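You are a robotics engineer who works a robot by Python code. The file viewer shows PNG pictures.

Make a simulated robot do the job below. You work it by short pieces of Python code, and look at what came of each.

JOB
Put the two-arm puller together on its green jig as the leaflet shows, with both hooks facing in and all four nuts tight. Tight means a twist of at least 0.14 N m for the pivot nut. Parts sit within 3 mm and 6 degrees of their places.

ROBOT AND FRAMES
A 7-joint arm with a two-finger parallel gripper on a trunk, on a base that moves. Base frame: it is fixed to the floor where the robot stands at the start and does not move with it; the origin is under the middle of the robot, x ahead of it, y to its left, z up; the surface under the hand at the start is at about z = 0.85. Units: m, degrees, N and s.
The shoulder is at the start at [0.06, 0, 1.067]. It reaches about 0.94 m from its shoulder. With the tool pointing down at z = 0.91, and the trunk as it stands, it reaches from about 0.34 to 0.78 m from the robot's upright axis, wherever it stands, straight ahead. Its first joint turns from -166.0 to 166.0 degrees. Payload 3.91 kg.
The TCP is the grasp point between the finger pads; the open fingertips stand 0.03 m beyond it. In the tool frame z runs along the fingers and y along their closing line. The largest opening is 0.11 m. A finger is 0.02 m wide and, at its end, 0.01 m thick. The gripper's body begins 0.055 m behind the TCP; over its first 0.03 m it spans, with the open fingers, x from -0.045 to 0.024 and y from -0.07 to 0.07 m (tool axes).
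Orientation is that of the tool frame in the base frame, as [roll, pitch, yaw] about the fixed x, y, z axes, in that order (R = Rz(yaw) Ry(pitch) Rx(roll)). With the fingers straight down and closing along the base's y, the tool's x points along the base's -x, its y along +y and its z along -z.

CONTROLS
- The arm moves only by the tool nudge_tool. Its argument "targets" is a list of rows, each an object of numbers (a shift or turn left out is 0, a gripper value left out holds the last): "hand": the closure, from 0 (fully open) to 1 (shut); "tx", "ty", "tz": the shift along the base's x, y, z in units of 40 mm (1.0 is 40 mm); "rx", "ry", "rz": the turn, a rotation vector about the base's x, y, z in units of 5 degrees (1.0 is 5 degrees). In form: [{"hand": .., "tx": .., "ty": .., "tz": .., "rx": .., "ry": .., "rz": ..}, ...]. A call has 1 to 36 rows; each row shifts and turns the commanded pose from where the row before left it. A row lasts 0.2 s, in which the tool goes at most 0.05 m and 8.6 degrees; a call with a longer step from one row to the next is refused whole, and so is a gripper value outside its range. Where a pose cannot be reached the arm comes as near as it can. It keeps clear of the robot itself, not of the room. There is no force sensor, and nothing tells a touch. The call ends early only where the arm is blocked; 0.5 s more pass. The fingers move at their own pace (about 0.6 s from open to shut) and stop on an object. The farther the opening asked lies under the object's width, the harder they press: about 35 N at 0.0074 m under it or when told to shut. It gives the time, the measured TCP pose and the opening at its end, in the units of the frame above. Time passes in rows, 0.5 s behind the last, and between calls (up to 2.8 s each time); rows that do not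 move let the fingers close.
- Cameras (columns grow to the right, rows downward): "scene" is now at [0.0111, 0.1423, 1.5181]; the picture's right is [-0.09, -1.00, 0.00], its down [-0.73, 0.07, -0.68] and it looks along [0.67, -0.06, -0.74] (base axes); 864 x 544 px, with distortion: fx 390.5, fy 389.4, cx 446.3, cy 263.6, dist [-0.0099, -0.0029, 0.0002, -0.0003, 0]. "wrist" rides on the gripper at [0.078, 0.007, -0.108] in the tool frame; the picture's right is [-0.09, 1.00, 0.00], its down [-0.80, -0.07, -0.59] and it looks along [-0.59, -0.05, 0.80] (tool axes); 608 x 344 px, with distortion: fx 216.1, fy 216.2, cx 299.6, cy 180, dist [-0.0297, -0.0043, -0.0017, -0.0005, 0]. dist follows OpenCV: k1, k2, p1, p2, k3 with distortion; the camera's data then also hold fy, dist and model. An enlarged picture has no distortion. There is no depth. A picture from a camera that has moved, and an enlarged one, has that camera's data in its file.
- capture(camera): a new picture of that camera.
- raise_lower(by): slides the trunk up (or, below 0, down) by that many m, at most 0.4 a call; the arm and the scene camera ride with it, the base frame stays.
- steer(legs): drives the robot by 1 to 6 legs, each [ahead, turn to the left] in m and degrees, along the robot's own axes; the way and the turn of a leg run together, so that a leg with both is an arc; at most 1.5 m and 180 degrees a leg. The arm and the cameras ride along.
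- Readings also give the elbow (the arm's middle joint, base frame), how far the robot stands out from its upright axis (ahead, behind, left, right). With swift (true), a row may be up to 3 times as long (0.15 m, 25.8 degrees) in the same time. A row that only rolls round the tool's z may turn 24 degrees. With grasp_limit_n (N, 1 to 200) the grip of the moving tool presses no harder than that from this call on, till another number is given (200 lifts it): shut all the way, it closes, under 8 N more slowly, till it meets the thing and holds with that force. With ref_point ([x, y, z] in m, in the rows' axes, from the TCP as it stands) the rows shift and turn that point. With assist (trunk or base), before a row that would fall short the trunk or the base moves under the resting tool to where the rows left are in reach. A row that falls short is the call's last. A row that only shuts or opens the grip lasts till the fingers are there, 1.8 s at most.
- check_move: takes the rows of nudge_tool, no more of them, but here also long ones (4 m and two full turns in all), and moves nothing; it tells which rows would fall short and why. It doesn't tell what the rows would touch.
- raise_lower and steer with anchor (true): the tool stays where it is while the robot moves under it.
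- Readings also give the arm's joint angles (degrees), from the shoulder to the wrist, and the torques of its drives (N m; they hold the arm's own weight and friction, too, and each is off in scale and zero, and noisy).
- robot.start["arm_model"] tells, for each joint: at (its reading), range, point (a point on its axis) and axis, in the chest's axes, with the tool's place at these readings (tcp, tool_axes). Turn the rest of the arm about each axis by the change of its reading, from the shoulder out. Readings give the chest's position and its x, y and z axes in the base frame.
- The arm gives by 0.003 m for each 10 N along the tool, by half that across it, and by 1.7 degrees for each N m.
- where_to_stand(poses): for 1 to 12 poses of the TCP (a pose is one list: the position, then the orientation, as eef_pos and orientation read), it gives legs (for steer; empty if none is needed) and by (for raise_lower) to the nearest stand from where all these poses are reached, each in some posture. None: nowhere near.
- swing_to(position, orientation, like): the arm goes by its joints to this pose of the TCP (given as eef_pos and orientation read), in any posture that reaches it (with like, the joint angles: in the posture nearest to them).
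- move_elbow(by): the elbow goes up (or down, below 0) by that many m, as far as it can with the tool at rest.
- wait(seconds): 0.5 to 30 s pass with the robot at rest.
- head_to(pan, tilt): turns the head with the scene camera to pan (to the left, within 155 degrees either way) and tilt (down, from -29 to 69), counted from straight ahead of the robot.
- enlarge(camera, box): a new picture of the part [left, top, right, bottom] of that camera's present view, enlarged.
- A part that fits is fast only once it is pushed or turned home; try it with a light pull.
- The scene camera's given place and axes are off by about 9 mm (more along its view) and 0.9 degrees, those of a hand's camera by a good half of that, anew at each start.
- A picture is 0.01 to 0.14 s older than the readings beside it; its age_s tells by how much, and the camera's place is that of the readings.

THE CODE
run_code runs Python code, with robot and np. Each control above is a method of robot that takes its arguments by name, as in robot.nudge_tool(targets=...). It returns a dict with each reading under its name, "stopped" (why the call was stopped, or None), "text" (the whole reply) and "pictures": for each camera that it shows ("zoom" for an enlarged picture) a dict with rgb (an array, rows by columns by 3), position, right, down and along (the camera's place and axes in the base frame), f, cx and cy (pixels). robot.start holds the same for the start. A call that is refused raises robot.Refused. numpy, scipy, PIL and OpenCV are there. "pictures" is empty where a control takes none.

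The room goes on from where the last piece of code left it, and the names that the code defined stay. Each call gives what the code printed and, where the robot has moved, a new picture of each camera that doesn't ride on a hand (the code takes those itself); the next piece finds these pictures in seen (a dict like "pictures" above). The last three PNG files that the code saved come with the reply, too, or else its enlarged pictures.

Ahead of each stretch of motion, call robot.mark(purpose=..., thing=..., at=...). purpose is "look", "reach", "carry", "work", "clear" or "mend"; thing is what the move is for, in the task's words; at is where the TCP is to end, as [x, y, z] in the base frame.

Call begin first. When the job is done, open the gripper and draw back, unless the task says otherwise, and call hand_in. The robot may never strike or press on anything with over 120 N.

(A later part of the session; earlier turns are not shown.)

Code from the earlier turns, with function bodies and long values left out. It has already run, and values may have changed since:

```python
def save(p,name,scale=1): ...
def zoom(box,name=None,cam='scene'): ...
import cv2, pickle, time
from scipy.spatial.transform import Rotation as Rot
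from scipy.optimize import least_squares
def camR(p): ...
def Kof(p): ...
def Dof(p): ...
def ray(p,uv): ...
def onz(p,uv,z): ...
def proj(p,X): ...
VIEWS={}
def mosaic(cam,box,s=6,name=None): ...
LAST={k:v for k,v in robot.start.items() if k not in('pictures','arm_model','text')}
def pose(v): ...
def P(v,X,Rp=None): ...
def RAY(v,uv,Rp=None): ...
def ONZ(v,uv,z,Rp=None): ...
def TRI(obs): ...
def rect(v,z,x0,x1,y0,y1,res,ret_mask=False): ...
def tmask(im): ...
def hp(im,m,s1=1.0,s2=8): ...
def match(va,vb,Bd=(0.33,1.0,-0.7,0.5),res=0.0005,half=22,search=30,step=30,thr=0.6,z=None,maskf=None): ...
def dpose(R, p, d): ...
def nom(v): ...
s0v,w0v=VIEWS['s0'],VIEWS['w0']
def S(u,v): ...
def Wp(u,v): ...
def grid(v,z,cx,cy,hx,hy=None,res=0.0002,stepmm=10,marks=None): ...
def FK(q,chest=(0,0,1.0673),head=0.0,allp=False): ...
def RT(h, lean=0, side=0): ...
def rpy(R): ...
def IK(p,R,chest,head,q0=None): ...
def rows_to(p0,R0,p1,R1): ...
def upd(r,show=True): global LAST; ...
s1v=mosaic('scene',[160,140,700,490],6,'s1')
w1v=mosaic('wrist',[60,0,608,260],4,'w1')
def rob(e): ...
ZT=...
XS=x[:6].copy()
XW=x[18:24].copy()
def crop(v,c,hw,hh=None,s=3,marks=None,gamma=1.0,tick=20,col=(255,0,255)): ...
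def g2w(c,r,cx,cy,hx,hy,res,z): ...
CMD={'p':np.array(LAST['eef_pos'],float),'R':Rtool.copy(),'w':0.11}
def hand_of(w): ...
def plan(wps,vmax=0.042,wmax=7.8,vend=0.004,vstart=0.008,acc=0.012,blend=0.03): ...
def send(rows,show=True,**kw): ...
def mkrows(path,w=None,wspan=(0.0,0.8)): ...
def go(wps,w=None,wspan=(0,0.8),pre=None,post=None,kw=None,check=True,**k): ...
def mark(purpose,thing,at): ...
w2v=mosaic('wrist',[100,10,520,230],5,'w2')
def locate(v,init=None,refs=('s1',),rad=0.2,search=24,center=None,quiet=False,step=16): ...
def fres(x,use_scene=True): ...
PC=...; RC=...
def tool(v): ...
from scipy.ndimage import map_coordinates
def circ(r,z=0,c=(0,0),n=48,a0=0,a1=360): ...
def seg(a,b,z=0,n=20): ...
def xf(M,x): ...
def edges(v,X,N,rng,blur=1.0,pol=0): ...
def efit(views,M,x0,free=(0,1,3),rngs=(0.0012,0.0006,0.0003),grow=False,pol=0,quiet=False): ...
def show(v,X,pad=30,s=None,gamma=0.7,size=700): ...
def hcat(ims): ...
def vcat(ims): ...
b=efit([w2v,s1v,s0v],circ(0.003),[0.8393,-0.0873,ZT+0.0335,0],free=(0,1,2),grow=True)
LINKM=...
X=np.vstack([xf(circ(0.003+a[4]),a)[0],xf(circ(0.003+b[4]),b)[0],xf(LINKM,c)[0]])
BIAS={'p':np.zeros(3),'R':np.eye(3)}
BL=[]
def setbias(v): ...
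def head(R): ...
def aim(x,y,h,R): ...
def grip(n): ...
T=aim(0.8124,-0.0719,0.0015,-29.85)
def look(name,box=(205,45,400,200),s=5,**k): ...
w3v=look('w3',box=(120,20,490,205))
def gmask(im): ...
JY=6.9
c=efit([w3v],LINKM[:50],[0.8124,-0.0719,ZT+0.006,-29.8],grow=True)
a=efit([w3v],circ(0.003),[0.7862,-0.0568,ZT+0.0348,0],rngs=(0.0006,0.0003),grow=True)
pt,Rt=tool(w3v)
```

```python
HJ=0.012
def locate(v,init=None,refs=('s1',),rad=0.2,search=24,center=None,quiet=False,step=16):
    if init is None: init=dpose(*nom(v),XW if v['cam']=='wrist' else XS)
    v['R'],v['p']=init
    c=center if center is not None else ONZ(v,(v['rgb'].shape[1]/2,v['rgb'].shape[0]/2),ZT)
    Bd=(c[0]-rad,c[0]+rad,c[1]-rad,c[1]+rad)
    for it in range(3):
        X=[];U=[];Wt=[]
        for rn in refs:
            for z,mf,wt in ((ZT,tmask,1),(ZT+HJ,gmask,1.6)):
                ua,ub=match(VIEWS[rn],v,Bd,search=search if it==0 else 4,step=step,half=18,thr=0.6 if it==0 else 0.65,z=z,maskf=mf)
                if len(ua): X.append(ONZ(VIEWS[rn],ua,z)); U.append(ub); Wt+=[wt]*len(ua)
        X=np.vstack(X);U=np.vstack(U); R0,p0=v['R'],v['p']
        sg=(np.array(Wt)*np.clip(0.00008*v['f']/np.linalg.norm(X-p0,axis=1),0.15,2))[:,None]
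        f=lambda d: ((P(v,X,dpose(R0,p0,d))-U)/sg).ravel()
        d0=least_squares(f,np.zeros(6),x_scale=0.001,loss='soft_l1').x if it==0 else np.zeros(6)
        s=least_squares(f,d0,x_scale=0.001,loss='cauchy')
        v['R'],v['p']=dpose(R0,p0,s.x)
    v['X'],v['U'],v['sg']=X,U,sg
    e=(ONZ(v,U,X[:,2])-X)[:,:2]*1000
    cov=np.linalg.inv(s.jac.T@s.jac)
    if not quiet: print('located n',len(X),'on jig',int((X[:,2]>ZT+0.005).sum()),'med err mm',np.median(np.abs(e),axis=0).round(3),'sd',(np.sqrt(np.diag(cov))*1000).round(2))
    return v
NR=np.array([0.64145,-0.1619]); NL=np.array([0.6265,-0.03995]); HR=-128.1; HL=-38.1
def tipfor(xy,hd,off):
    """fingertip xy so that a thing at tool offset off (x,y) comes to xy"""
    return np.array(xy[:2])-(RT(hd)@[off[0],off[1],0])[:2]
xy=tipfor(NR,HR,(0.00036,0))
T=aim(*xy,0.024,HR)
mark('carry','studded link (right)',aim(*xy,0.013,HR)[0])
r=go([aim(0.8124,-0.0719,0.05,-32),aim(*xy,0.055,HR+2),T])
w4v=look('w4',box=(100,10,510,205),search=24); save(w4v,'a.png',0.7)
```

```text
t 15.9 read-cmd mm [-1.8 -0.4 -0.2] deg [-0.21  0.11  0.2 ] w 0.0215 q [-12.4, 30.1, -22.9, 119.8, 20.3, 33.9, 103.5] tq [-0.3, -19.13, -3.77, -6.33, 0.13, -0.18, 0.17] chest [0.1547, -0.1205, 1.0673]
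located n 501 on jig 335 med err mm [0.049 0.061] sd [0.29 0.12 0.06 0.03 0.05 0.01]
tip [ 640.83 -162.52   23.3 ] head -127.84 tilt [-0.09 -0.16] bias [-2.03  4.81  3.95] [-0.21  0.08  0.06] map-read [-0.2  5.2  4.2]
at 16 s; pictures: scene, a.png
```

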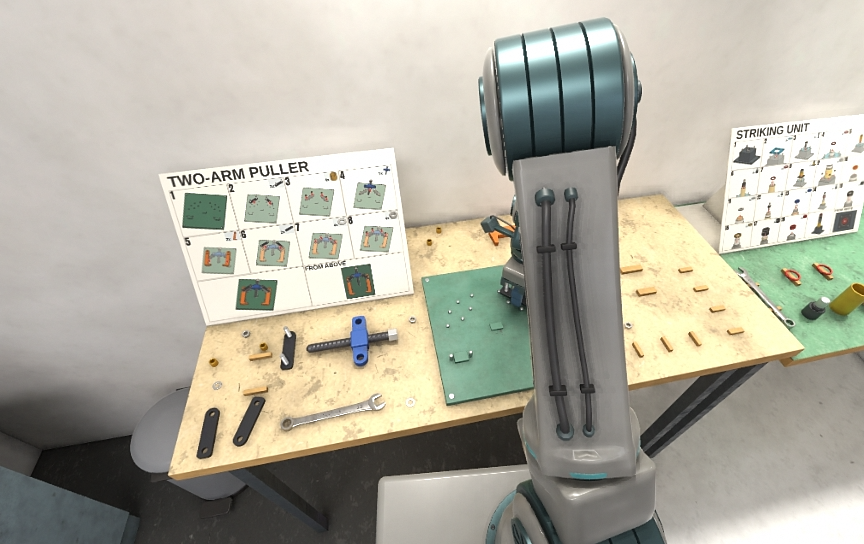

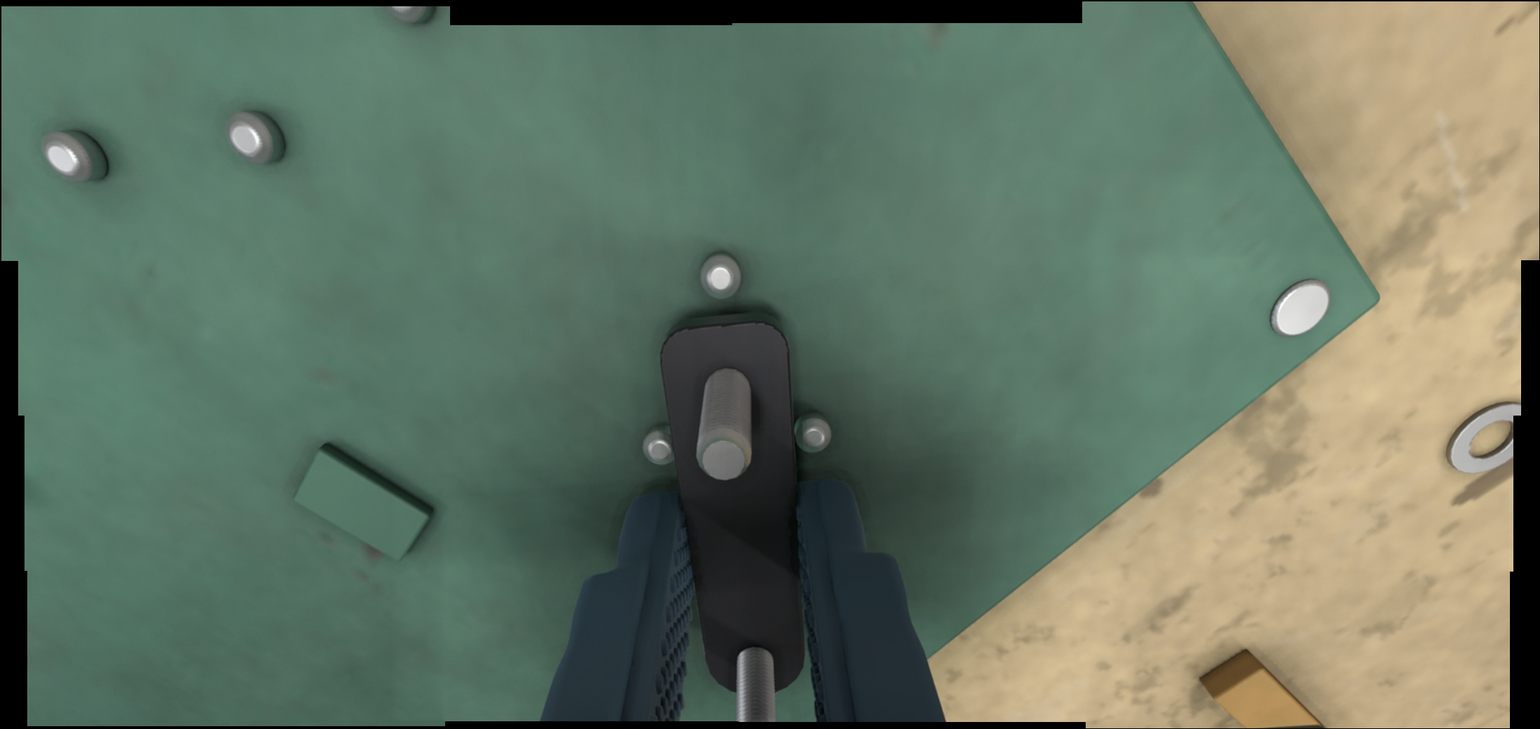

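```python
pt,Rt=tool(w4v); c0=pt+Rt@[0.00036,0,0.02493]
c=efit([w4v],LINKM[:50],[*c0,head(Rt)],grow=True); print('link in tool',Rt.T@(c[:3]-pt)*1000)
off=Rt.T@(c[:3]-pt)
assert abs(off[0]-0.00036)<0.0006 and abs(off[1])<0.0006
xy=tipfor(NR,HR,off)
T=aim(*xy,0.0127,HR)
r=go([T],vmax=0.005,vend=0.0015,vstart=0.003,acc=0.002)
w5v=look('w5',box=(150,20,460,205)); save(w5v,'a.png',0.7)
pt,Rt=tool(w5v); c=efit([w5v],LINKM[:50],[*NR,ZT+0.018,HR],grow=True); print('link in tool',Rt.T@(c[:3]-pt)*1000)
```

```text
fit [ 641.03 -162.17] h 28.37 yaw -127.93 grow -0.06 med 0.036
link in tool [ 0.3859 -0.0559 24.9299]
t 17.1 read-cmd mm [ 0.1 -0.   0.8] deg [ 0.15  0.06 -0.14] w 0.0215 q [-11.3, 31.3, -21.9, 119.8, 21.7, 32.8, 102.5] tq [0.71, -19.14, -3.95, -5.28, 0.23, -0.3, 0.19] chest [0.1547, -0.1205, 1.0673]
located n 181 on jig 134 med err mm [0.059 0.062] sd [0.7  0.34 0.17 0.07 0.12 0.03]
tip [ 641.37 -161.93   13.37] head -128.26 tilt [-0.08  0.31] bias [-1.87  4.96  4.62] [ 0.1   0.17 -0.1 ] map-read [-2.   5.   3.8]
fit [ 641.46 -161.84] h 18.0 yaw -128.22 grow 0.04 med 0.033
link in tool [ 0.1363 -0.0064 25.366 ]
at 17 s; pictures: scene, a.png
```

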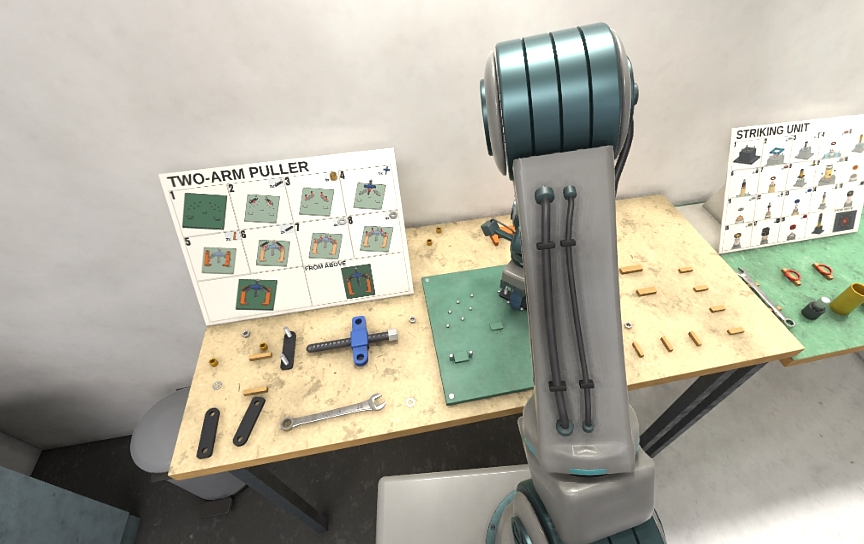

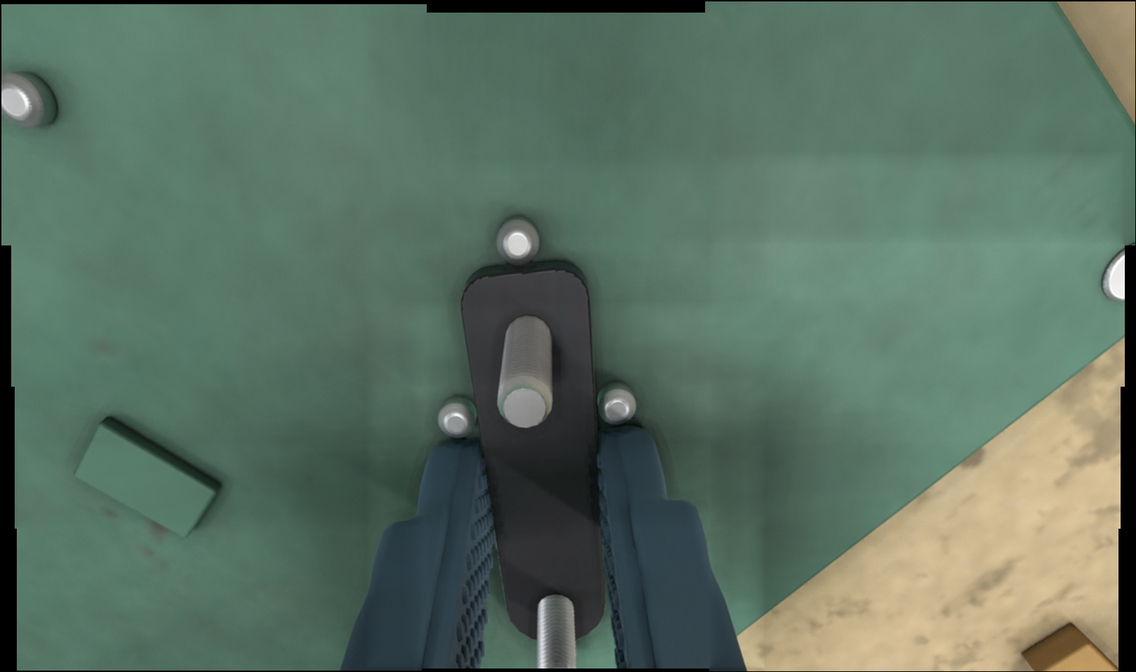

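```python
a=efit([s1v,s0v],circ(0.003),[0.5373,0.292,ZT+0.0348,0],free=(0,1),rngs=(0.0015,0.0006,0.0003))
b=efit([s1v,s0v],circ(0.003),[0.5973,0.298,ZT+0.0348,0],free=(0,1),rngs=(0.0015,0.0006,0.0003))
L1=(a+b)/2; H1=np.degrees(np.arctan2(*(b-a)[[1,0]])); print(L1,H1,np.linalg.norm((a-b)[:2]))
assert abs(np.linalg.norm((a-b)[:2])-0.06)<0.001
def release(w):
    CMD['w']=w; return [dict(hand=hand_of(w))]
def here(dh=0):
    return (CMD['p']+[0,0,dh],CMD['R'])
mark('clear','studded link (right)',here(0.045)[0])
send(release(0.031))
T=aim(*L1[:2],0.035,H1)
mark('reach','studded link (left)',aim(*L1[:2],0.001,H1)[0])
r=go([here(0.065),aim(*L1[:2],0.08,H1-3),T])
w6v=look('w6',box=(120,10,490,205),search=24); save(w6v,'a.png',0.7)
```

```text
fit [537.36 292.46] h 34.8 yaw 0.0 grow 0.0 med 0.016
fit [597.33 298.44] h 34.8 yaw 0.0 grow 0.0 med 0.028
[0.5673 0.2955 0.8885 0.    ] 5.694931816983439 0.06027128686226928
t 17.7 read-cmd mm [ 0.1 -0.2  0.6] deg [ 0.15  0.06 -0.14] w 0.0314 q [-11.2, 31.3, -21.9, 119.8, 21.7, 32.7, 102.5] tq [-0.43, -19.12, -3.5, -5.27, 0.11, -0.14, 0.15] chest [0.1546, -0.1205, 1.0673]
t 22.7 read-cmd mm [-0.7  1.5 -1.2] deg [-0.2   0.14 -0.1 ] w 0.0314 q [-41.1, 39.5, 11.0, 95.7, -10.0, 46.0, 51.3] tq [0.08, -23.34, -0.54, -6.28, 0.12, -0.26, 0.17] chest [0.1546, -0.1203, 1.0669]
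located n 451 on jig 0 med err mm [0.046 0.028] sd [0.2  0.11 0.07 0.03 0.04 0.01]
tip [567.08 298.15  34.5 ] head 5.72 tilt [ 0.11 -0.27] bias [-2.19  7.79  4.12] [-0.18  0.06 -0.08] map-read [-1.5  6.3  5.3]
at 23 s; pictures: scene, a.png
```

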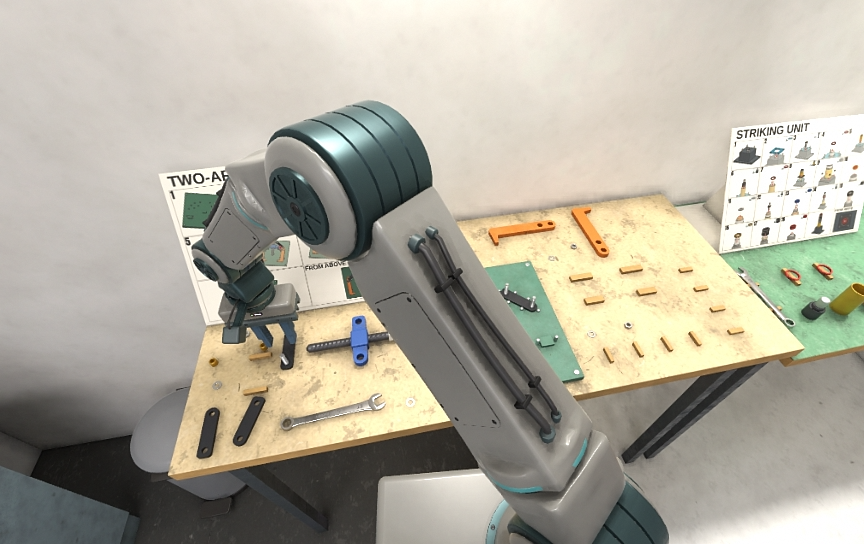

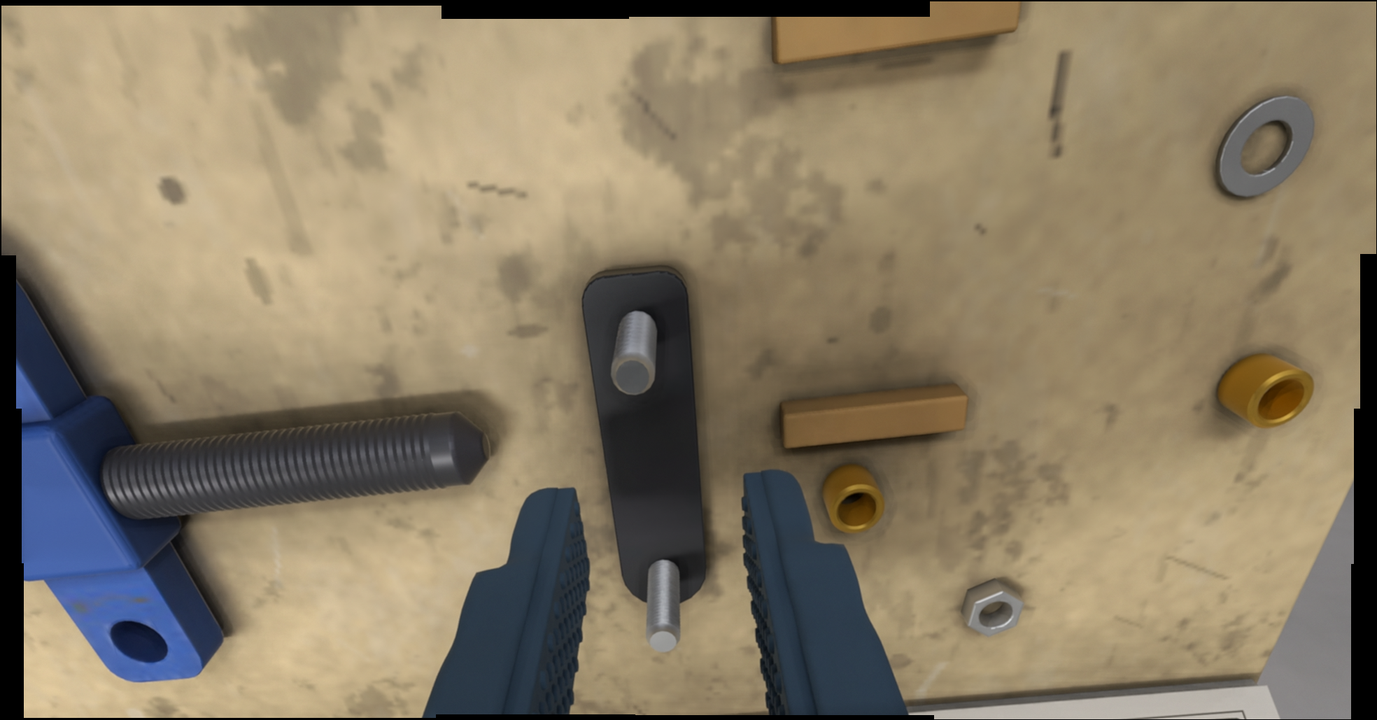

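```python
SC=0.004
def aim(x,y,h,R):
    if np.isscalar(R): R=RT(R)
    X=np.array([x,y,ZT+h])-R@[0,0,0.03]
    b=BIAS['p']+SC*(X-BL[-1]['pt'])
    return (X-b,BIAS['R'].T@R)
c=efit([w6v],LINKM[:50],[*L1[:2],ZT+0.006,H1],grow=True)
# pictures of the neighbours for later
B1=efit([w6v,s1v],circ(0.006),[0.5765,0.344,ZT+0.012,0],free=(0,1,2),rngs=(0.002,0.001,0.0005),grow=True)
T=aim(*c[:2],0.0012,c[3])
r=go([T],vmax=0.015,vend=0.002,vstart=0.005,acc=0.005,post=[dict(hand=1.0)],kw=dict(grasp_limit_n=25)); CMD['w']=0
w7v=look('w7',box=(150,20,460,205)); save(w7v,'a.png',0.7)
pt,Rt=tool(w7v); c=efit([w7v],LINKM[:50],c[:4],grow=True); off=Rt.T@(c[:3]-pt); print('link in tool',off*1000)
```

```text
fit [566.78 295.33] h 6.0 yaw 5.76 grow -0.05 med 0.005
fit [575.52 343.35] h 12.18 yaw 0.0 grow -1.36 med 0.061
t 24.7 read-cmd mm [-1.2 -0.9  0.1] deg [-0.07 -0.03 -0.24] w 0.0216 q [-41.0, 42.2, 10.3, 97.1, -10.5, 41.4, 51.4] tq [-0.91, -23.75, -0.97, -6.31, 0.19, -0.29, 0.17] chest [0.1546, -0.1204, 1.0669]
located n 237 on jig 0 med err mm [0.028 0.023] sd [0.32 0.19 0.11 0.04 0.05 0.01]
tip [567.83 294.11   1.71] head 5.71 tilt [0.16 0.18] bias [-1.22  6.47  4.5 ] [-0.   -0.1  -0.14] map-read [-0.1  7.3  4.4]
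fit [567.52 294.74] h 6.0 yaw 5.71 grow 0.63 med 0.023
link in tool [ 0.2354  0.6679 25.7158]
at 25 s; pictures: scene, a.png
```

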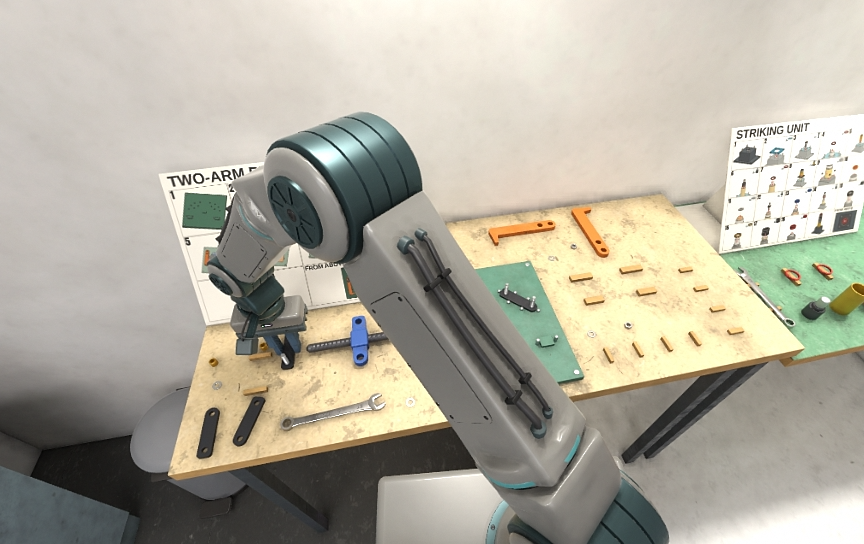

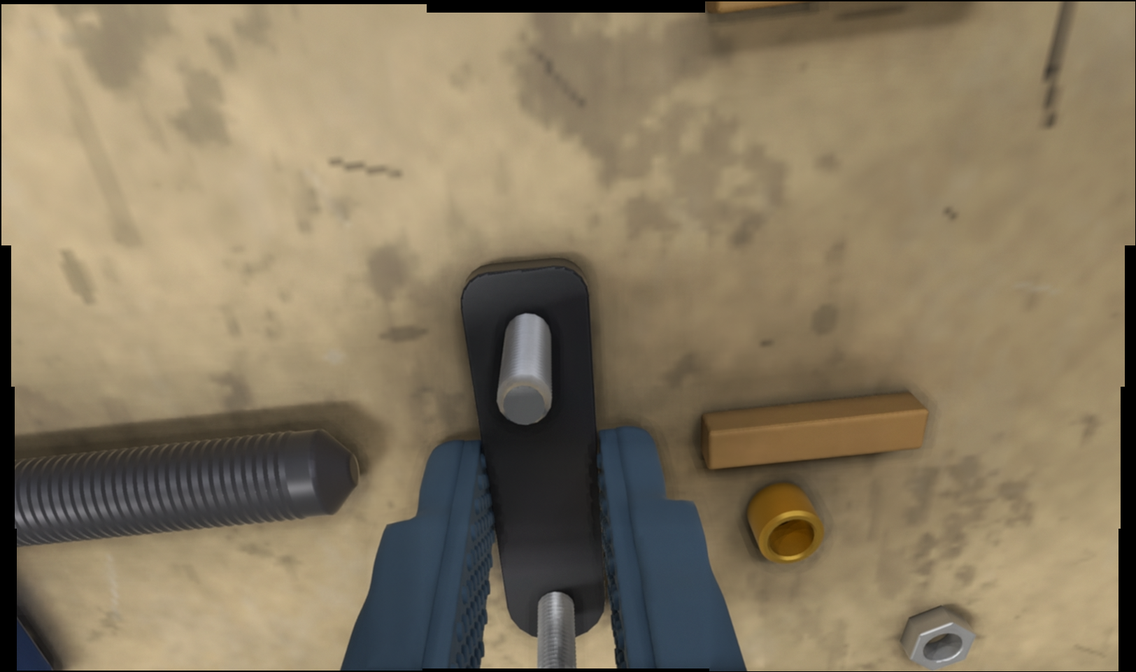

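```python
a=efit([w7v],circ(0.003),[0.5376,0.2915,ZT+0.0348,0],free=(0,1),rngs=(0.001,0.0005,0.0003)); so=Rt.T@(a[:3]-pt); print('stud in tool',so*1000)
c=efit([w7v],LINKM[:50],[0.5675,0.2941,ZT+0.006,5.7],rngs=(0.0005,0.0003)); off=Rt.T@(c[:3]-pt); print('link in tool',off*1000)
xy=tipfor(NL,HL,(off[0],0))
mark('carry','studded link (left)',aim(*xy,0.0135,HL)[0])
r=go([here(0.055),aim(*xy,0.06,HL+1),aim(*xy,0.024,HL)])
w8v=look('w8',box=(120,10,490,205),search=20); save(w8v,'a.png',0.7)
pt,Rt=tool(w8v); c0=pt+Rt@off
c=efit([w8v],LINKM[:50],[*c0,head(Rt)],rngs=(0.0006,0.0003)); print('link in tool',Rt.T@(c[:3]-pt)*1000)
```

```text
fit [537.51 290.85] h 34.8 yaw 0.0 grow 0.0 med 0.018
stud in tool [30.3928 -0.1394 -3.1786]
fit [567.37 294.05] h 6.0 yaw 5.78 grow 0.0 med 0.055
link in tool [ 0.453  -0.0051 25.7133]
t 27.9 read-cmd mm [ 0.6  1.4 -0.8] deg [-0.02  0.04  0.16] w 0.0216 q [-11.7, 27.3, -2.1, 121.4, 1.9, 31.5, 46.6] tq [-0.57, -19.53, -2.13, -5.78, 0.07, -0.2, 0.15] chest [0.1547, -0.1204, 1.0669]
located n 268 on jig 187 med err mm [0.059 0.078] sd [0.37 0.21 0.09 0.05 0.07 0.02]
tip [627.03 -39.    23.47] head -37.94 tilt [-0.08  0.  ] bias [-0.77  6.36  4.06] [ 0.   -0.02  0.03] map-read [-1.3  5.   4.8]
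fit [626.7  -38.73] h 27.76 yaw -37.89 grow 0.0 med 0.074
link in tool [ 0.4396  0.0081 25.7133]
at 28 s; pictures: scene, a.png
```

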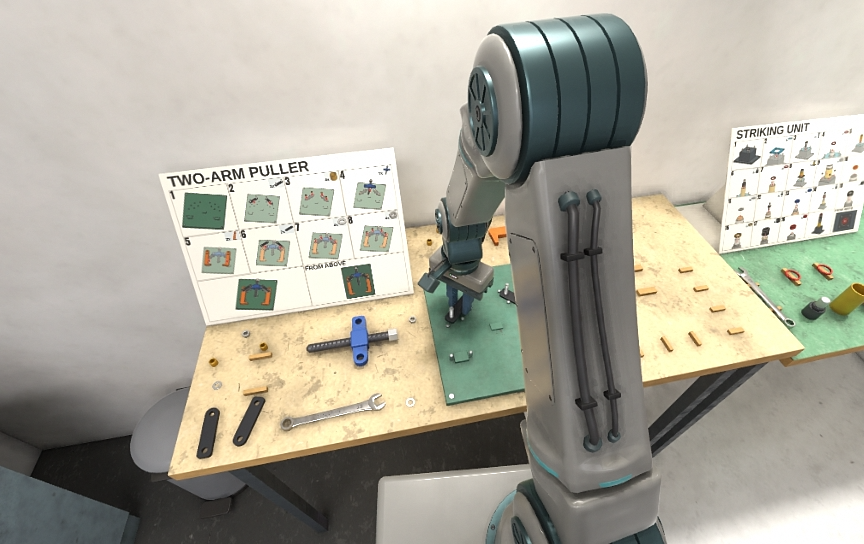

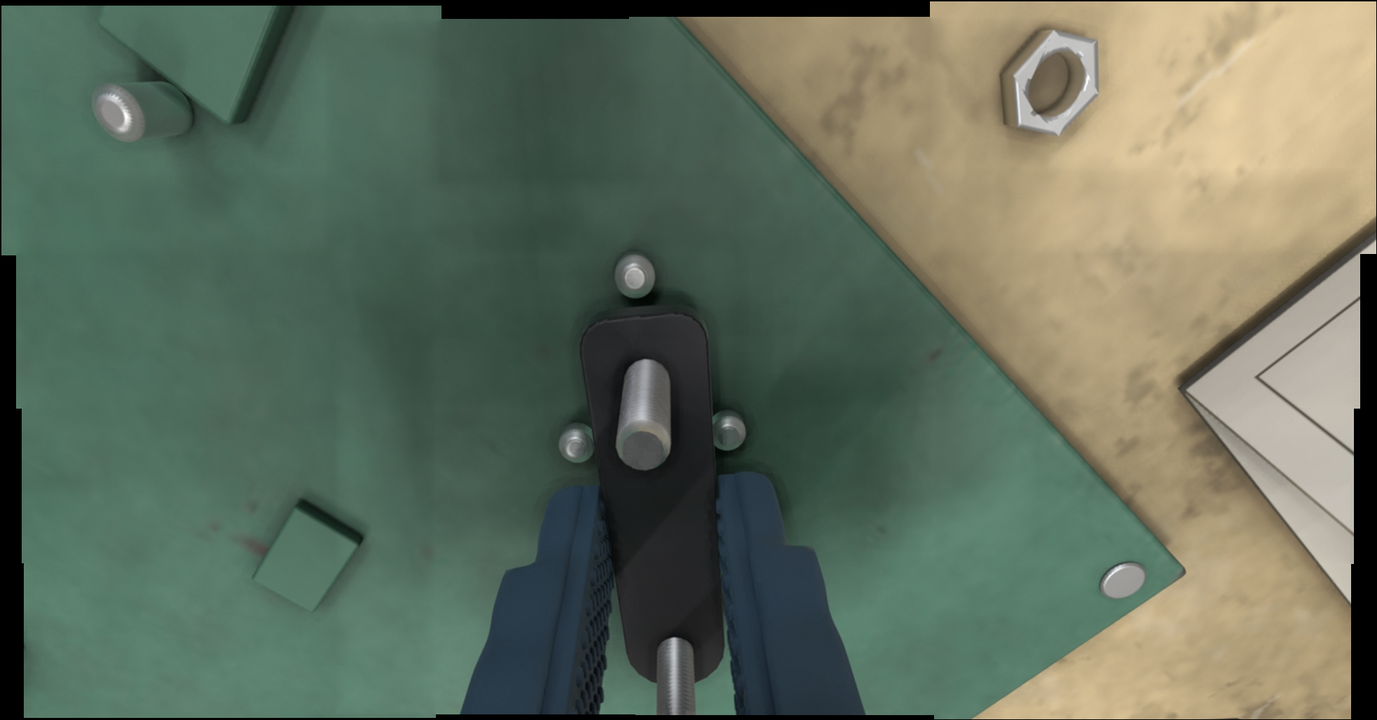

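```python
PREF=np.array([0.63,-0.1,0.89])
def meanbias():
    B=np.array([b['b']-SC*(b['pt']-PREF) for b in BL if not b.get('contact')]); r=np.array([b['r'] for b in BL if not b.get('contact')])
    return B.mean(0),r.mean(0),B.std(0),r.std(0)
def aim(x,y,h,R,k=0.0):
    """fingertip midpoint at map x,y and h above the bench; k: share of the last measured error that is carried on"""
    if np.isscalar(R): R=RT(R)
    X=np.array([x,y,ZT+h])-R@[0,0,0.03]
    mb,mr,_,_=meanbias(); last=BL[-1]
    b=mb+SC*(X-PREF)+k*(last['b']-SC*(last['pt']-PREF)-mb)
    r=mr+k*(last['r']-mr)
    return (X-b,Rot.from_rotvec(-r,degrees=True).as_matrix()@R)
def look(name,box=(150,20,460,205),s=5,contact=False,**k):
    v=mosaic('wrist',list(box),s,name)
    mb,mr,_,_=meanbias()
    Rt=Rot.from_rotvec(mr,degrees=True).as_matrix()@CMD['R']; pt=CMD['p']+mb+SC*(CMD['p']-PREF)
    k.setdefault('search',12); k.setdefault('step',12)
    locate(v,init=(Rt@RC,pt+Rt@PC),center=pt,**k); setbias(v); BL[-1]['contact']=contact
    print('  error vs mean',((BL[-1]['b']-SC*(BL[-1]['pt']-PREF)-mb)*1000).round(2)); return v
print(meanbias())
xy=tipfor(NL,HL,(0.00045,0))
T=aim(*xy,0.0132,HL,k=0.6)
r=go([T],vmax=0.005,vend=0.0015,vstart=0.003,acc=0.002)
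w9v=look('w9',contact=True); save(w9v,'a.png',0.7)
pt,Rt=tool(w9v); c=efit([w9v],LINKM[:50],[*NL,ZT+0.018,HL],rngs=(0.0008,0.0004)); print('link in tool',Rt.T@(c[:3]-pt)*1000)
```

```text
(array([-0.0018,  0.0053,  0.0044]), array([-0.025 ,  0.0238, -0.1077]), array([0.0007, 0.0006, 0.0004]), array([0.1266, 0.0813, 0.1224]))
t 28.9 read-cmd mm [-0.4  1.2  0.5] deg [0.05 0.08 0.27] w 0.0216 q [-11.4, 28.4, -2.0, 121.9, 2.1, 29.9, 46.2] tq [0.74, -18.24, -2.6, -5.18, 0.0, -0.03, 0.07] chest [0.1547, -0.1204, 1.0669]
located n 113 on jig 87 med err mm [0.067 0.072] sd [0.82 0.71 0.3  0.14 0.14 0.05]
tip [626.29 -40.32  14.05] head -37.94 tilt [-0.01  0.08] bias [-1.75  5.89  5.02] [0.07 0.01 0.14] map-read [-1.3  4.6  4.5]
  error vs mean [0.09 0.36 0.61]
fit [626.   -40.08] h 18.0 yaw -38.06 grow 0.0 med 0.089
link in tool [ 0.3814  0.0078 26.0462]
at 29 s; pictures: scene, a.png
```

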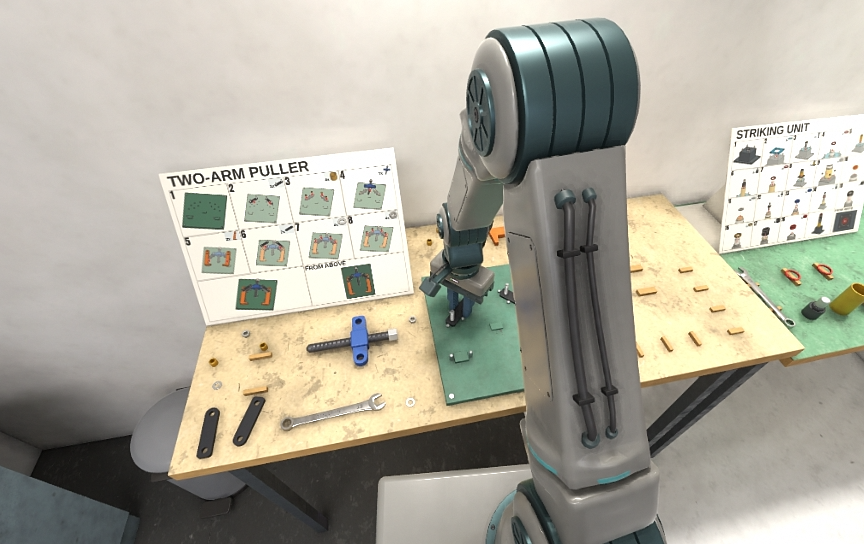

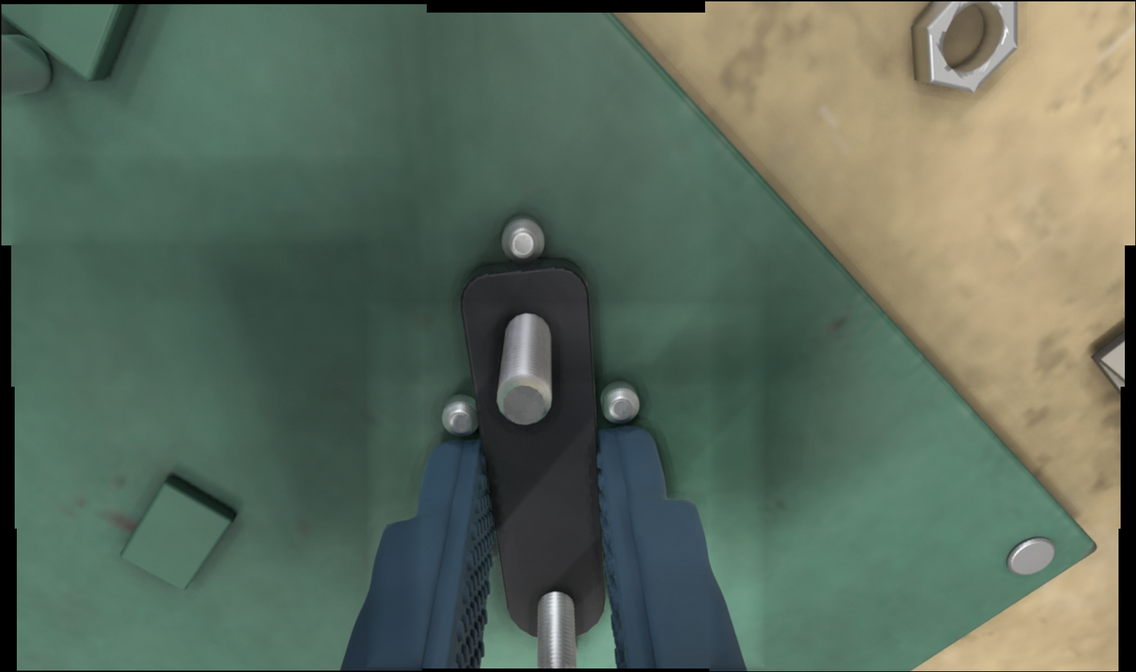

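```python
def S1(u,v): return (u*2.0006,v*2.001)
LBL=ONZ(s1v,S1(148,561),ZT+0.002); LBR=ONZ(s1v,S1(770,465),ZT+0.002); e=(LBR-LBL)/np.linalg.norm(LBR-LBL)
o,d=RAY(s1v,S1(711,27)); d=d[0]; LTR=o+d*((LBR-o)@e)/(d@e); print(LBL,LBR,LTR)
back=ONZ(s1v,[S1(748,268),S1(1000,235),S1(1520,165)],ZT); print(back)
print(ONZ(w2v,np.array([[1355,243],[866,542]])*w2v['rgb'].shape[1]/1356,ZT))
BU={}
BUM=np.vstack([circ(0.00475)])
for n,uv,vs in [('b1',(165,667),[w6v,s1v,s0v]),('b2',(318,619),[w6v,w7v,s1v]),('b3',(818,305),[w2v,w3v,s1v]),('b4',(846,269),[w2v,w3v,s1v])]:
    x0=ONZ(s1v,S1(*uv),ZT+0.012)
    BU[n]=efit(vs,BUM,[*x0,0],free=(0,1,2),rngs=(0.0012,0.0006,0.0003),grow=True)
ims=[show(v,np.vstack([xf(circ(0.00475+BU[n][4]),BU[n])[0],xf(circ(0.006,-0.012),BU[n])[0]]),size=330,pad=15) for n,v in [('b1',w6v),('b2',w7v),('b3',w3v),('b4',w3v)]]
save(hcat(ims),'a.png')
def boxpts(x0,x1,y0,y1,z0,z1,n=12):
    o=[]
    for a in (0,1):
        for b in (0,1):
            t=np.linspace(0,1,n)
            o+=[np.c_[x0+(x1-x0)*t,np.full(n,(y0,y1)[a]),np.full(n,(z0,z1)[b])],np.c_[np.full(n,(x0,x1)[a]),y0+(y1-y0)*t,np.full(n,(z0,z1)[b])],np.c_[np.full(n,(x0,x1)[a]),np.full(n,(y0,y1)[b]),z0+(z1-z0)*t]]
    return np.vstack(o)
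HB=np.vstack([boxpts(-0.026,0.026,-0.064,0.064,-0.11,-0.055),boxpts(0.065,0.105,-0.012,0.026,-0.135,-0.095)]+[circ(0.046,z)[:,:3] for z in (-0.11,-0.135,-0.16)])
s9v=mosaic('scene',[400,150,540,330],5,'s9'); s9v['R'],s9v['p']=pose(s1v)
pt,Rt=tool(w9v)
def wristpts(pt,Rt,q):
    p,R,J=FK(q,np.array([0.1547,-0.1204,1.067]),0.5,True)
    c=pt+Rt@[0,0,-0.205]; f=J[5]-J[4]; f/=np.linalg.norm(f); ax=np.cross(f,Rt[:,2]); ax/=np.linalg.norm(ax); u=np.cross(ax,f)
    a=np.linspace(0,2*np.pi,24,endpoint=False)
    return np.vstack([c+ax*s+0.045*(np.outer(np.cos(a),f)+np.outer(np.sin(a),u)) for s in (-0.055,0.055)]+[c-f*t+0.055*(np.outer(np.cos(a),ax)+np.outer(np.sin(a),u)) for t in (0.05,0.1,0.15)])
save(show(s9v,np.vstack([HB@Rt.T+pt,wristpts(pt,Rt,LAST['joint angles'])]),size=1000,pad=60),'b.png')
```

```text
[0.6365 0.4736 0.8557] [0.6866 0.0551 0.8557] [0.8135 0.0703 1.131 ]
[[ 0.901   0.0711  0.8537]
 [ 0.9261 -0.146   0.8537]
 [ 0.9852 -0.6331  0.8537]]
[[ 0.897   0.1144  0.8537]
 [ 0.9145 -0.0372  0.8537]]
fit [548.17 429.3 ] h 11.73 yaw 0.0 grow -0.38 med 0.022
fit [575.36 343.35] h 11.89 yaw 0.0 grow -0.36 med 0.017
fit [838.84  14.52] h 11.83 yaw 0.0 grow -0.33 med 0.027
fit [880.3  -10.65] h 11.91 yaw 0.0 grow -0.37 med 0.016
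at 29 s; pictures: a.png, b.png
```

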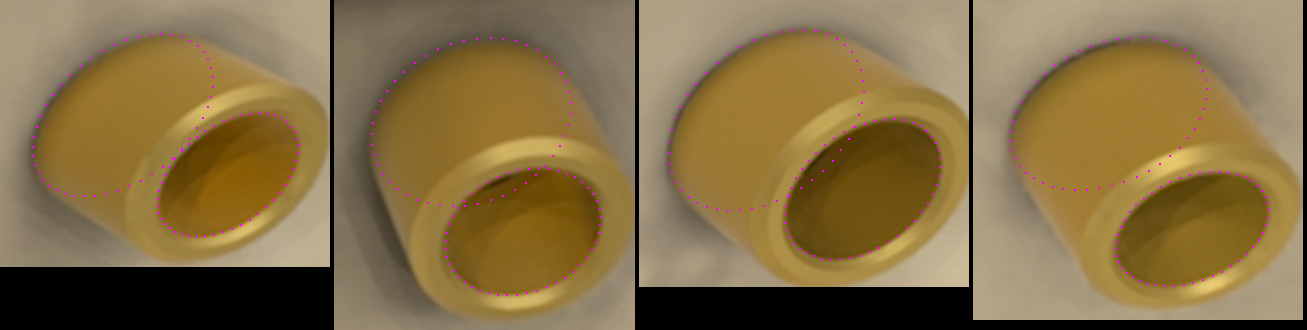

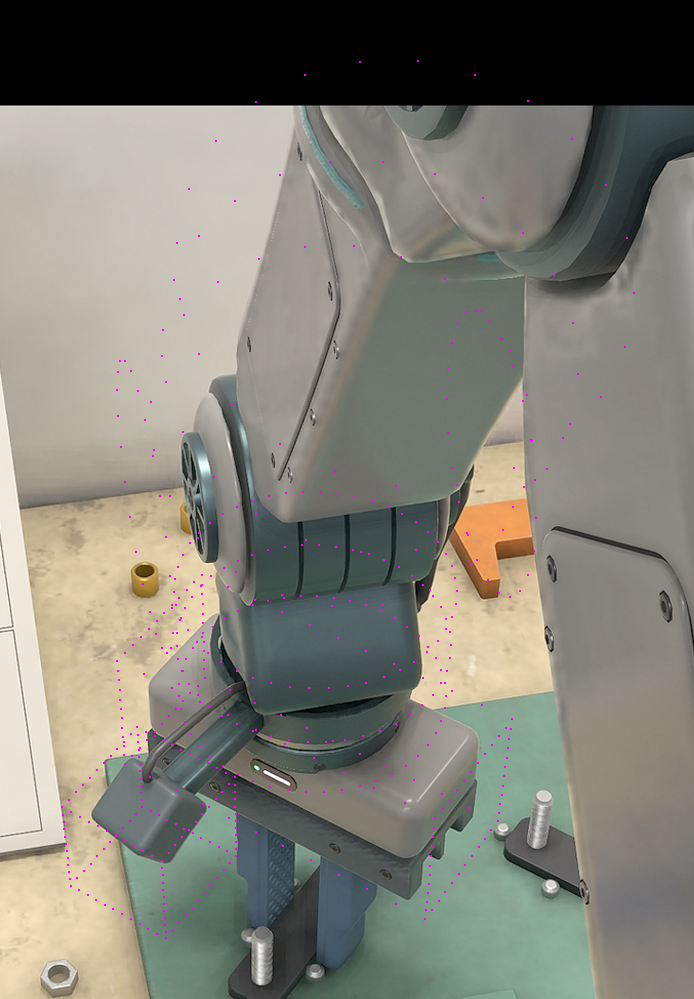

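```python
kk=w1v['rgb'].shape[1]/1570
X,e=TRI([(s1v,S1(711,27)),(w1v,(1285*kk,744*kk))]); print('leaflet top right',X,e); LTR=X
ey=(LBL-LBR)/np.linalg.norm(LBL-LBR); eu=(LTR-LBR); LH=np.linalg.norm(eu); eu=eu/LH; LW=np.linalg.norm(LBL-LBR)
wn=np.array([np.cos(np.radians(6.85)),np.sin(np.radians(6.85)),0]); wd=back[0]@wn
HB=np.vstack([boxpts(-0.045,0.026,-0.066,0.066,-0.085,-0.055),boxpts(-0.026,0.026,-0.062,0.062,-0.11,-0.055),boxpts(0.065,0.105,-0.012,0.026,-0.135,-0.095),boxpts(-0.01,0.01,-0.028,0.028,-0.055,0.03)]+[circ(0.04,z)[:,:3] for z in (-0.11,-0.135,-0.16)])
CH=np.array([0.1547,-0.1204,1.067])
def clearance(pt,Rt,q0=None):
    q,e=IK(pt-[-0.002,0.005,0.0045],Rt,CH,0.5,q0 if q0 is not None else LAST['joint angles'])
    X=np.vstack([HB@Rt.T+pt,wristpts(pt,Rt,q)])
    d=X-LBR; a=np.clip(d@ey,0,LW); b=np.clip(d@eu,0,LH)
    dl=np.linalg.norm(d-np.outer(a,ey)-np.outer(b,eu),axis=1).min()
    return round(dl*1000),round((wd-(X@wn).max())*1000),q.round(0),round(e,1)
def tcp(x,y,h,R): return np.array([x,y,ZT+h])-R@[0,0,0.03]
for n,hd,ln in [('b3',7,0),('b3',7,20),('b3',40,20),('b3',55,20),('b4',7,20),('b4',15,20)]:
    for h in (0.0046,0.04,0.07):
        R=RT(hd,ln); print(n,hd,ln,h,clearance(tcp(*BU[n][:2],h,R),R))
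ST={'RI':[0.66009,-0.13817],'RO':[0.62283,-0.18551],'LI':[0.64971,-0.05865],'LO':[0.60229,-0.02151]}
for n,vs in [('RI',[w5v]),('LO',[w9v])]:
    efit(vs,circ(0.003),[*ST[n],ZT+0.0468,0],free=(0,1),rngs=(0.0008,0.0004))
```

```text
leaflet top right [0.8347 0.0721 1.1187] [0.1176 0.1176]
b3 7 0 0.0046 (6, 19, array([-11.,  54.,   0.,  71.,   0.,  55.,   5.]), np.float64(0.0))
b3 7 0 0.04 (4, 19, array([-11.,  51.,   0.,  70.,   0.,  59.,   5.]), np.float64(0.0))
b3 7 0 0.07 (2, 19, array([-11.,  49.,   0.,  69.,   0.,  62.,   5.]), np.float64(0.0))
b3 7 20 0.0046 (2, 55, array([-12.,  45.,   0.,  93.,  -5.,  22.,   9.]), np.float64(0.0))
b3 7 20 0.04 (0, 55, array([-12.,  42.,   0.,  92.,  -4.,  26.,   9.]), np.float64(0.0))
b3 7 20 0.07 (1, 55, array([-12.,  39.,   0.,  91.,  -4.,  30.,   8.]), np.float64(0.0))
b3 40 20 0.0046 (21, 21, array([ -7.,  46.,   0.,  90.,  23.,  28., -51.]), np.float64(0.0))
b3 40 20 0.04 (14, 21, array([ -7.,  43.,   0.,  90.,  20.,  32., -48.]), np.float64(0.0))
b3 40 20 0.07 (4, 21, array([ -7.,  40.,   0.,  89.,  18.,  35., -46.]), np.float64(0.0))
b3 55 20 0.0046 (27, 10, array([ -6.,  48.,   0.,  87.,  27.,  35., -69.]), np.float64(0.0))
b3 55 20 0.04 (13, 10, array([ -6.,  45.,   0.,  86.,  25.,  38., -67.]), np.float64(0.0))
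b3 55 20 0.07 (8, 10, array([ -6.,  42.,   0.,  85.,  23.,  41., -65.]), np.float64(0.0))
b4 7 20 0.0046 (30, 17, array([-9., 49.,  0., 83., -2., 27.,  3.]), np.float64(0.0))
b4 7 20 0.04 (30, 17, array([-9., 46.,  0., 83., -1., 31.,  3.]), np.float64(0.0))
b4 7 20 0.07 (26, 17, array([-9., 44.,  0., 82., -1., 34.,  3.]), np.float64(0.0))
b4 15 20 0.0046 (42, 8, array([ -8.,  50.,   0.,  83.,   5.,  27., -11.]), np.float64(0.0))
b4 15 20 0.04 (38, 8, array([ -8.,  46.,   0.,  83.,   5.,  31., -10.]), np.float64(0.0))
b4 15 20 0.07 (35, 8, array([ -8.,  44.,   0.,  82.,   4.,  34., -10.]), np.float64(0.0))
fit [ 659.9  -138.43] h 46.8 yaw 0.0 grow 0.0 med 0.018
fit [602.38 -21.92] h 46.8 yaw 0.0 grow 0.0 med 0.025
at 29 s; pictures: none, as the robot has not moved
```

```python
ST['RI']=[0.6600,-0.1383]; ST['LO']=[0.60235,-0.0218]
def pathclear(wps,**k):
    mb=meanbias()[0]; q=LAST['joint angles']; o=[]
    for p,R,fr in plan(wps,**k):
        c=clearance(p+mb,R,q); q=c[2]; o.append(c[:2])
    o=np.array(o); print('clearance leaflet/wall mm',o.min(0),'rows',len(o)); return o.min(0)
Rb=RT(45,20); g=BU['b3']
def back_off(T,d): return (T[0]-T[1][:,2]*d,T[1])
T=aim(g[0],g[1],0.0048,Rb)
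wps=[here(0.055),aim(0.775,-0.045,0.072,RT(30,15)),back_off(T,0.035),T]
c=pathclear(wps); assert c.min()>=12
mark('clear','studded link (left)',here(0.05)[0])
send(release(0.029),show=False)
mark('reach','bush',T[0])
r=go(wps,vend=0.002,acc=0.009)
v=look('w10',box=(130,20,480,205)); save(v,'a.png',0.7)
```

```text
clearance leaflet/wall mm [15 18] rows 17
t 33.5 read-cmd mm [ 1.2  1.4 -1. ] deg [-0.03  0.02  0.09] w 0.0297 q [8.9, 49.2, 23.6, 89.1, -10.6, 28.8, -31.5] tq [-0.07, -25.38, 1.08, -5.92, 0.26, -0.61, 0.22] chest [0.1547, -0.1206, 1.0669]
located n 225 on jig 0 med err mm [0.06  0.062] sd [0.34 0.35 0.22 0.06 0.05 0.02]
tip [839.64  13.65   4.28] head 45.1 tilt [13.91 13.79] bias [-0.23  4.89  3.85] [-0.12 -0.05 -0.01] map-read [-1.4  3.5  4.8]
  error vs mean [ 0.78 -0.83 -0.52]
at 33 s; pictures: scene, a.png
```

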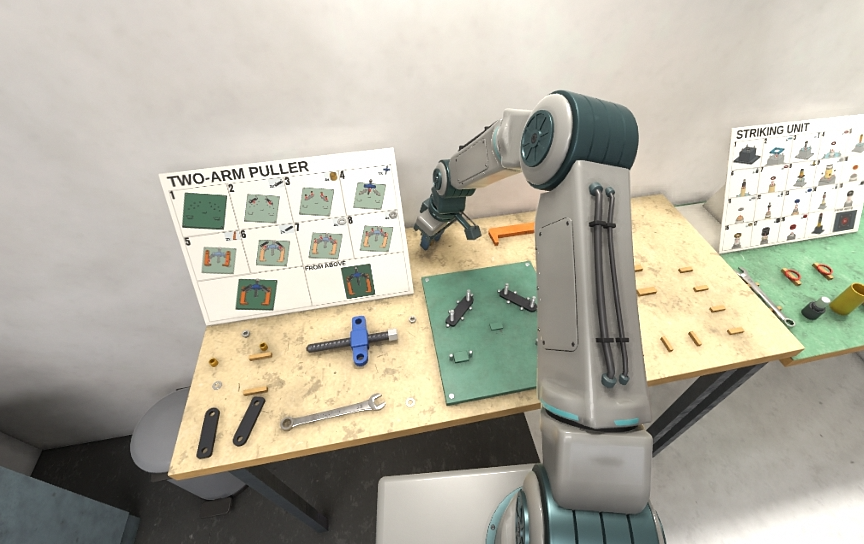

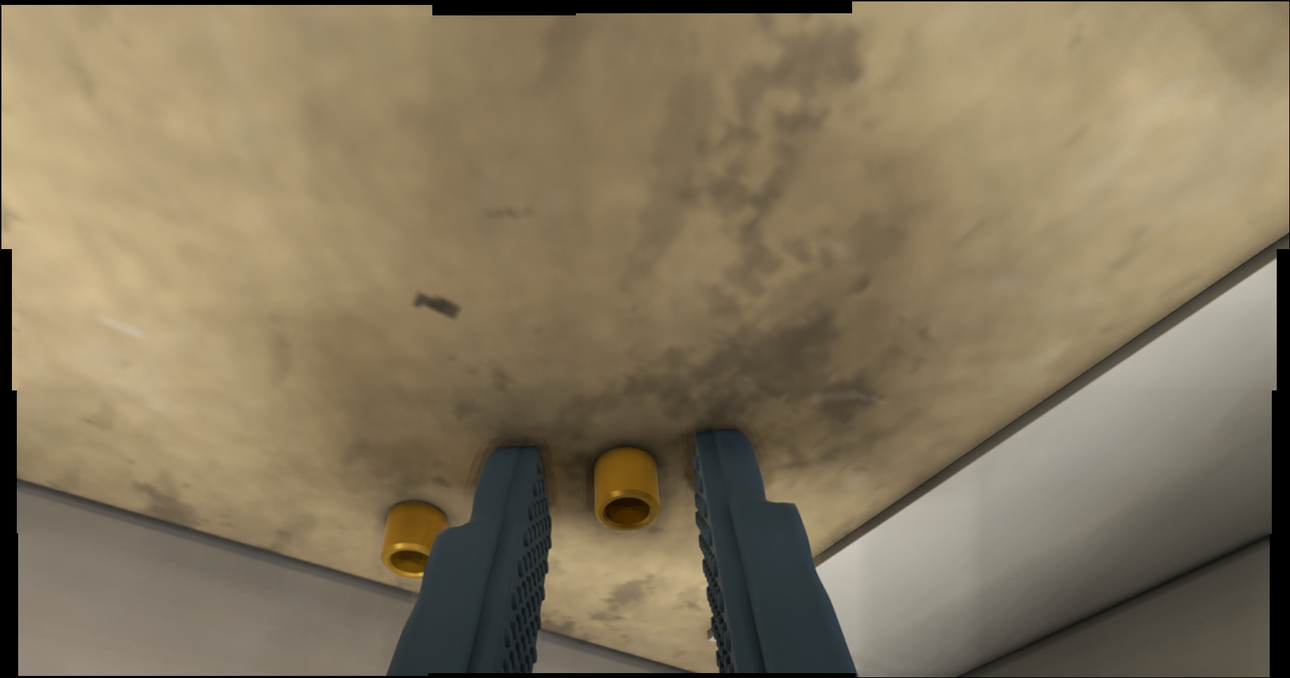

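```python
def scene(name,box,**k):
    v=mosaic('scene',list(box),6,name); k.setdefault('center',[0.62,-0.1]); 
    dp=np.array(v['position'])-s1v['position']
    return locate(v,init=(s1v['R'],s1v['p']+[0,0,dp[2]]),search=6,rad=0.2,**k)
s10=scene('s10',(400,260,560,410)); print((s10['p']-s1v['p'])*1000)
for n,vs in [('RI',[w5v,s10]),('RO',[s10]),('LO',[w9v,s10]),('LI',[s10])]:
    efit(vs,circ(0.003),[*ST[n],ZT+0.0468,0],free=(0,1,2) if len(vs)>1 else (0,1),rngs=(0.0008,0.0004))
    x=efit([s10],circ(0.003),[*ST[n],ZT+0.0468,0],free=(0,1),rngs=(0.0008,0.0004)); ST[n]=x[:2]
save(show(s10,np.vstack([circ(0.003,ZT+0.0468,ST[n],12)[:,:3] for n in ST]),size=1200,pad=120),'b.png')
CMD['w']=0; send([dict(hand=1.0)],grasp_limit_n=15)
v=look('w11',box=(130,20,480,205))
pt,Rt=tool(v); x=efit([v],circ(0.00439),[*(pt+Rt@[0,0,0.03])[:2],ZT+0.01185,0],free=(0,1),rngs=(0.0012,0.0006,0.0003))
HOLD=dict(c=Rt.T@(x[:3]-pt),ax=Rt.T@[0,0,1.]); print(HOLD)
save(show(v,xf(circ(0.00439),x)[0],pad=120),'a.png')
```

```text
located n 704 on jig 537 med err mm [0.057 0.045] sd [0.15 0.14 0.1  0.12 0.13 0.05]
[ 0.2615 -0.3751 -0.4558]
fit [ 660.05 -138.34] h 47.23 yaw 0.0 grow 0.0 med 0.027
fit [ 660.4  -138.48] h 46.8 yaw 0.0 grow 0.0 med 0.032
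fit [ 622.97 -185.72] h 46.8 yaw 0.0 grow 0.0 med 0.024
fit [ 622.97 -185.72] h 46.8 yaw 0.0 grow 0.0 med 0.024
fit [602.19 -21.68] h 47.31 yaw 0.0 grow 0.0 med 0.037
fit [602.51 -21.59] h 46.8 yaw 0.0 grow 0.0 med 0.026
fit [649.95 -58.66] h 46.8 yaw 0.0 grow 0.0 med 0.02
fit [649.95 -58.66] h 46.8 yaw 0.0 grow 0.0 med 0.02
t 34.6 read-cmd mm [ 0.2  0.4 -0.9] deg [-0.16 -0.11  0.02] w 0.012 q [8.8, 49.1, 23.6, 89.2, -10.6, 28.7, -31.4] tq [-0.36, -25.61, 1.65, -6.26, 0.26, -0.63, 0.22] chest [0.1546, -0.1205, 1.0669]
located n 220 on jig 0 med err mm [0.055 0.048] sd [0.65 0.34 0.19 0.06 0.09 0.03]
tip [839.08  13.87   4.64] head 45.09 tilt [13.89 13.71] bias [-0.79  5.15  4.23] [-0.21 -0.03 -0.02] map-read [-1.   4.8  5.1]
  error vs mean [ 0.13 -0.46 -0.08]
fit [839.66  14.37] h 11.85 yaw 0.0 grow 0.0 med 0.037
{'c': array([-0.0032, -0.0001,  0.0235]), 'ax': array([-0.3405, -0.003 , -0.9402])}
at 35 s; pictures: scene, b.png, a.png
```

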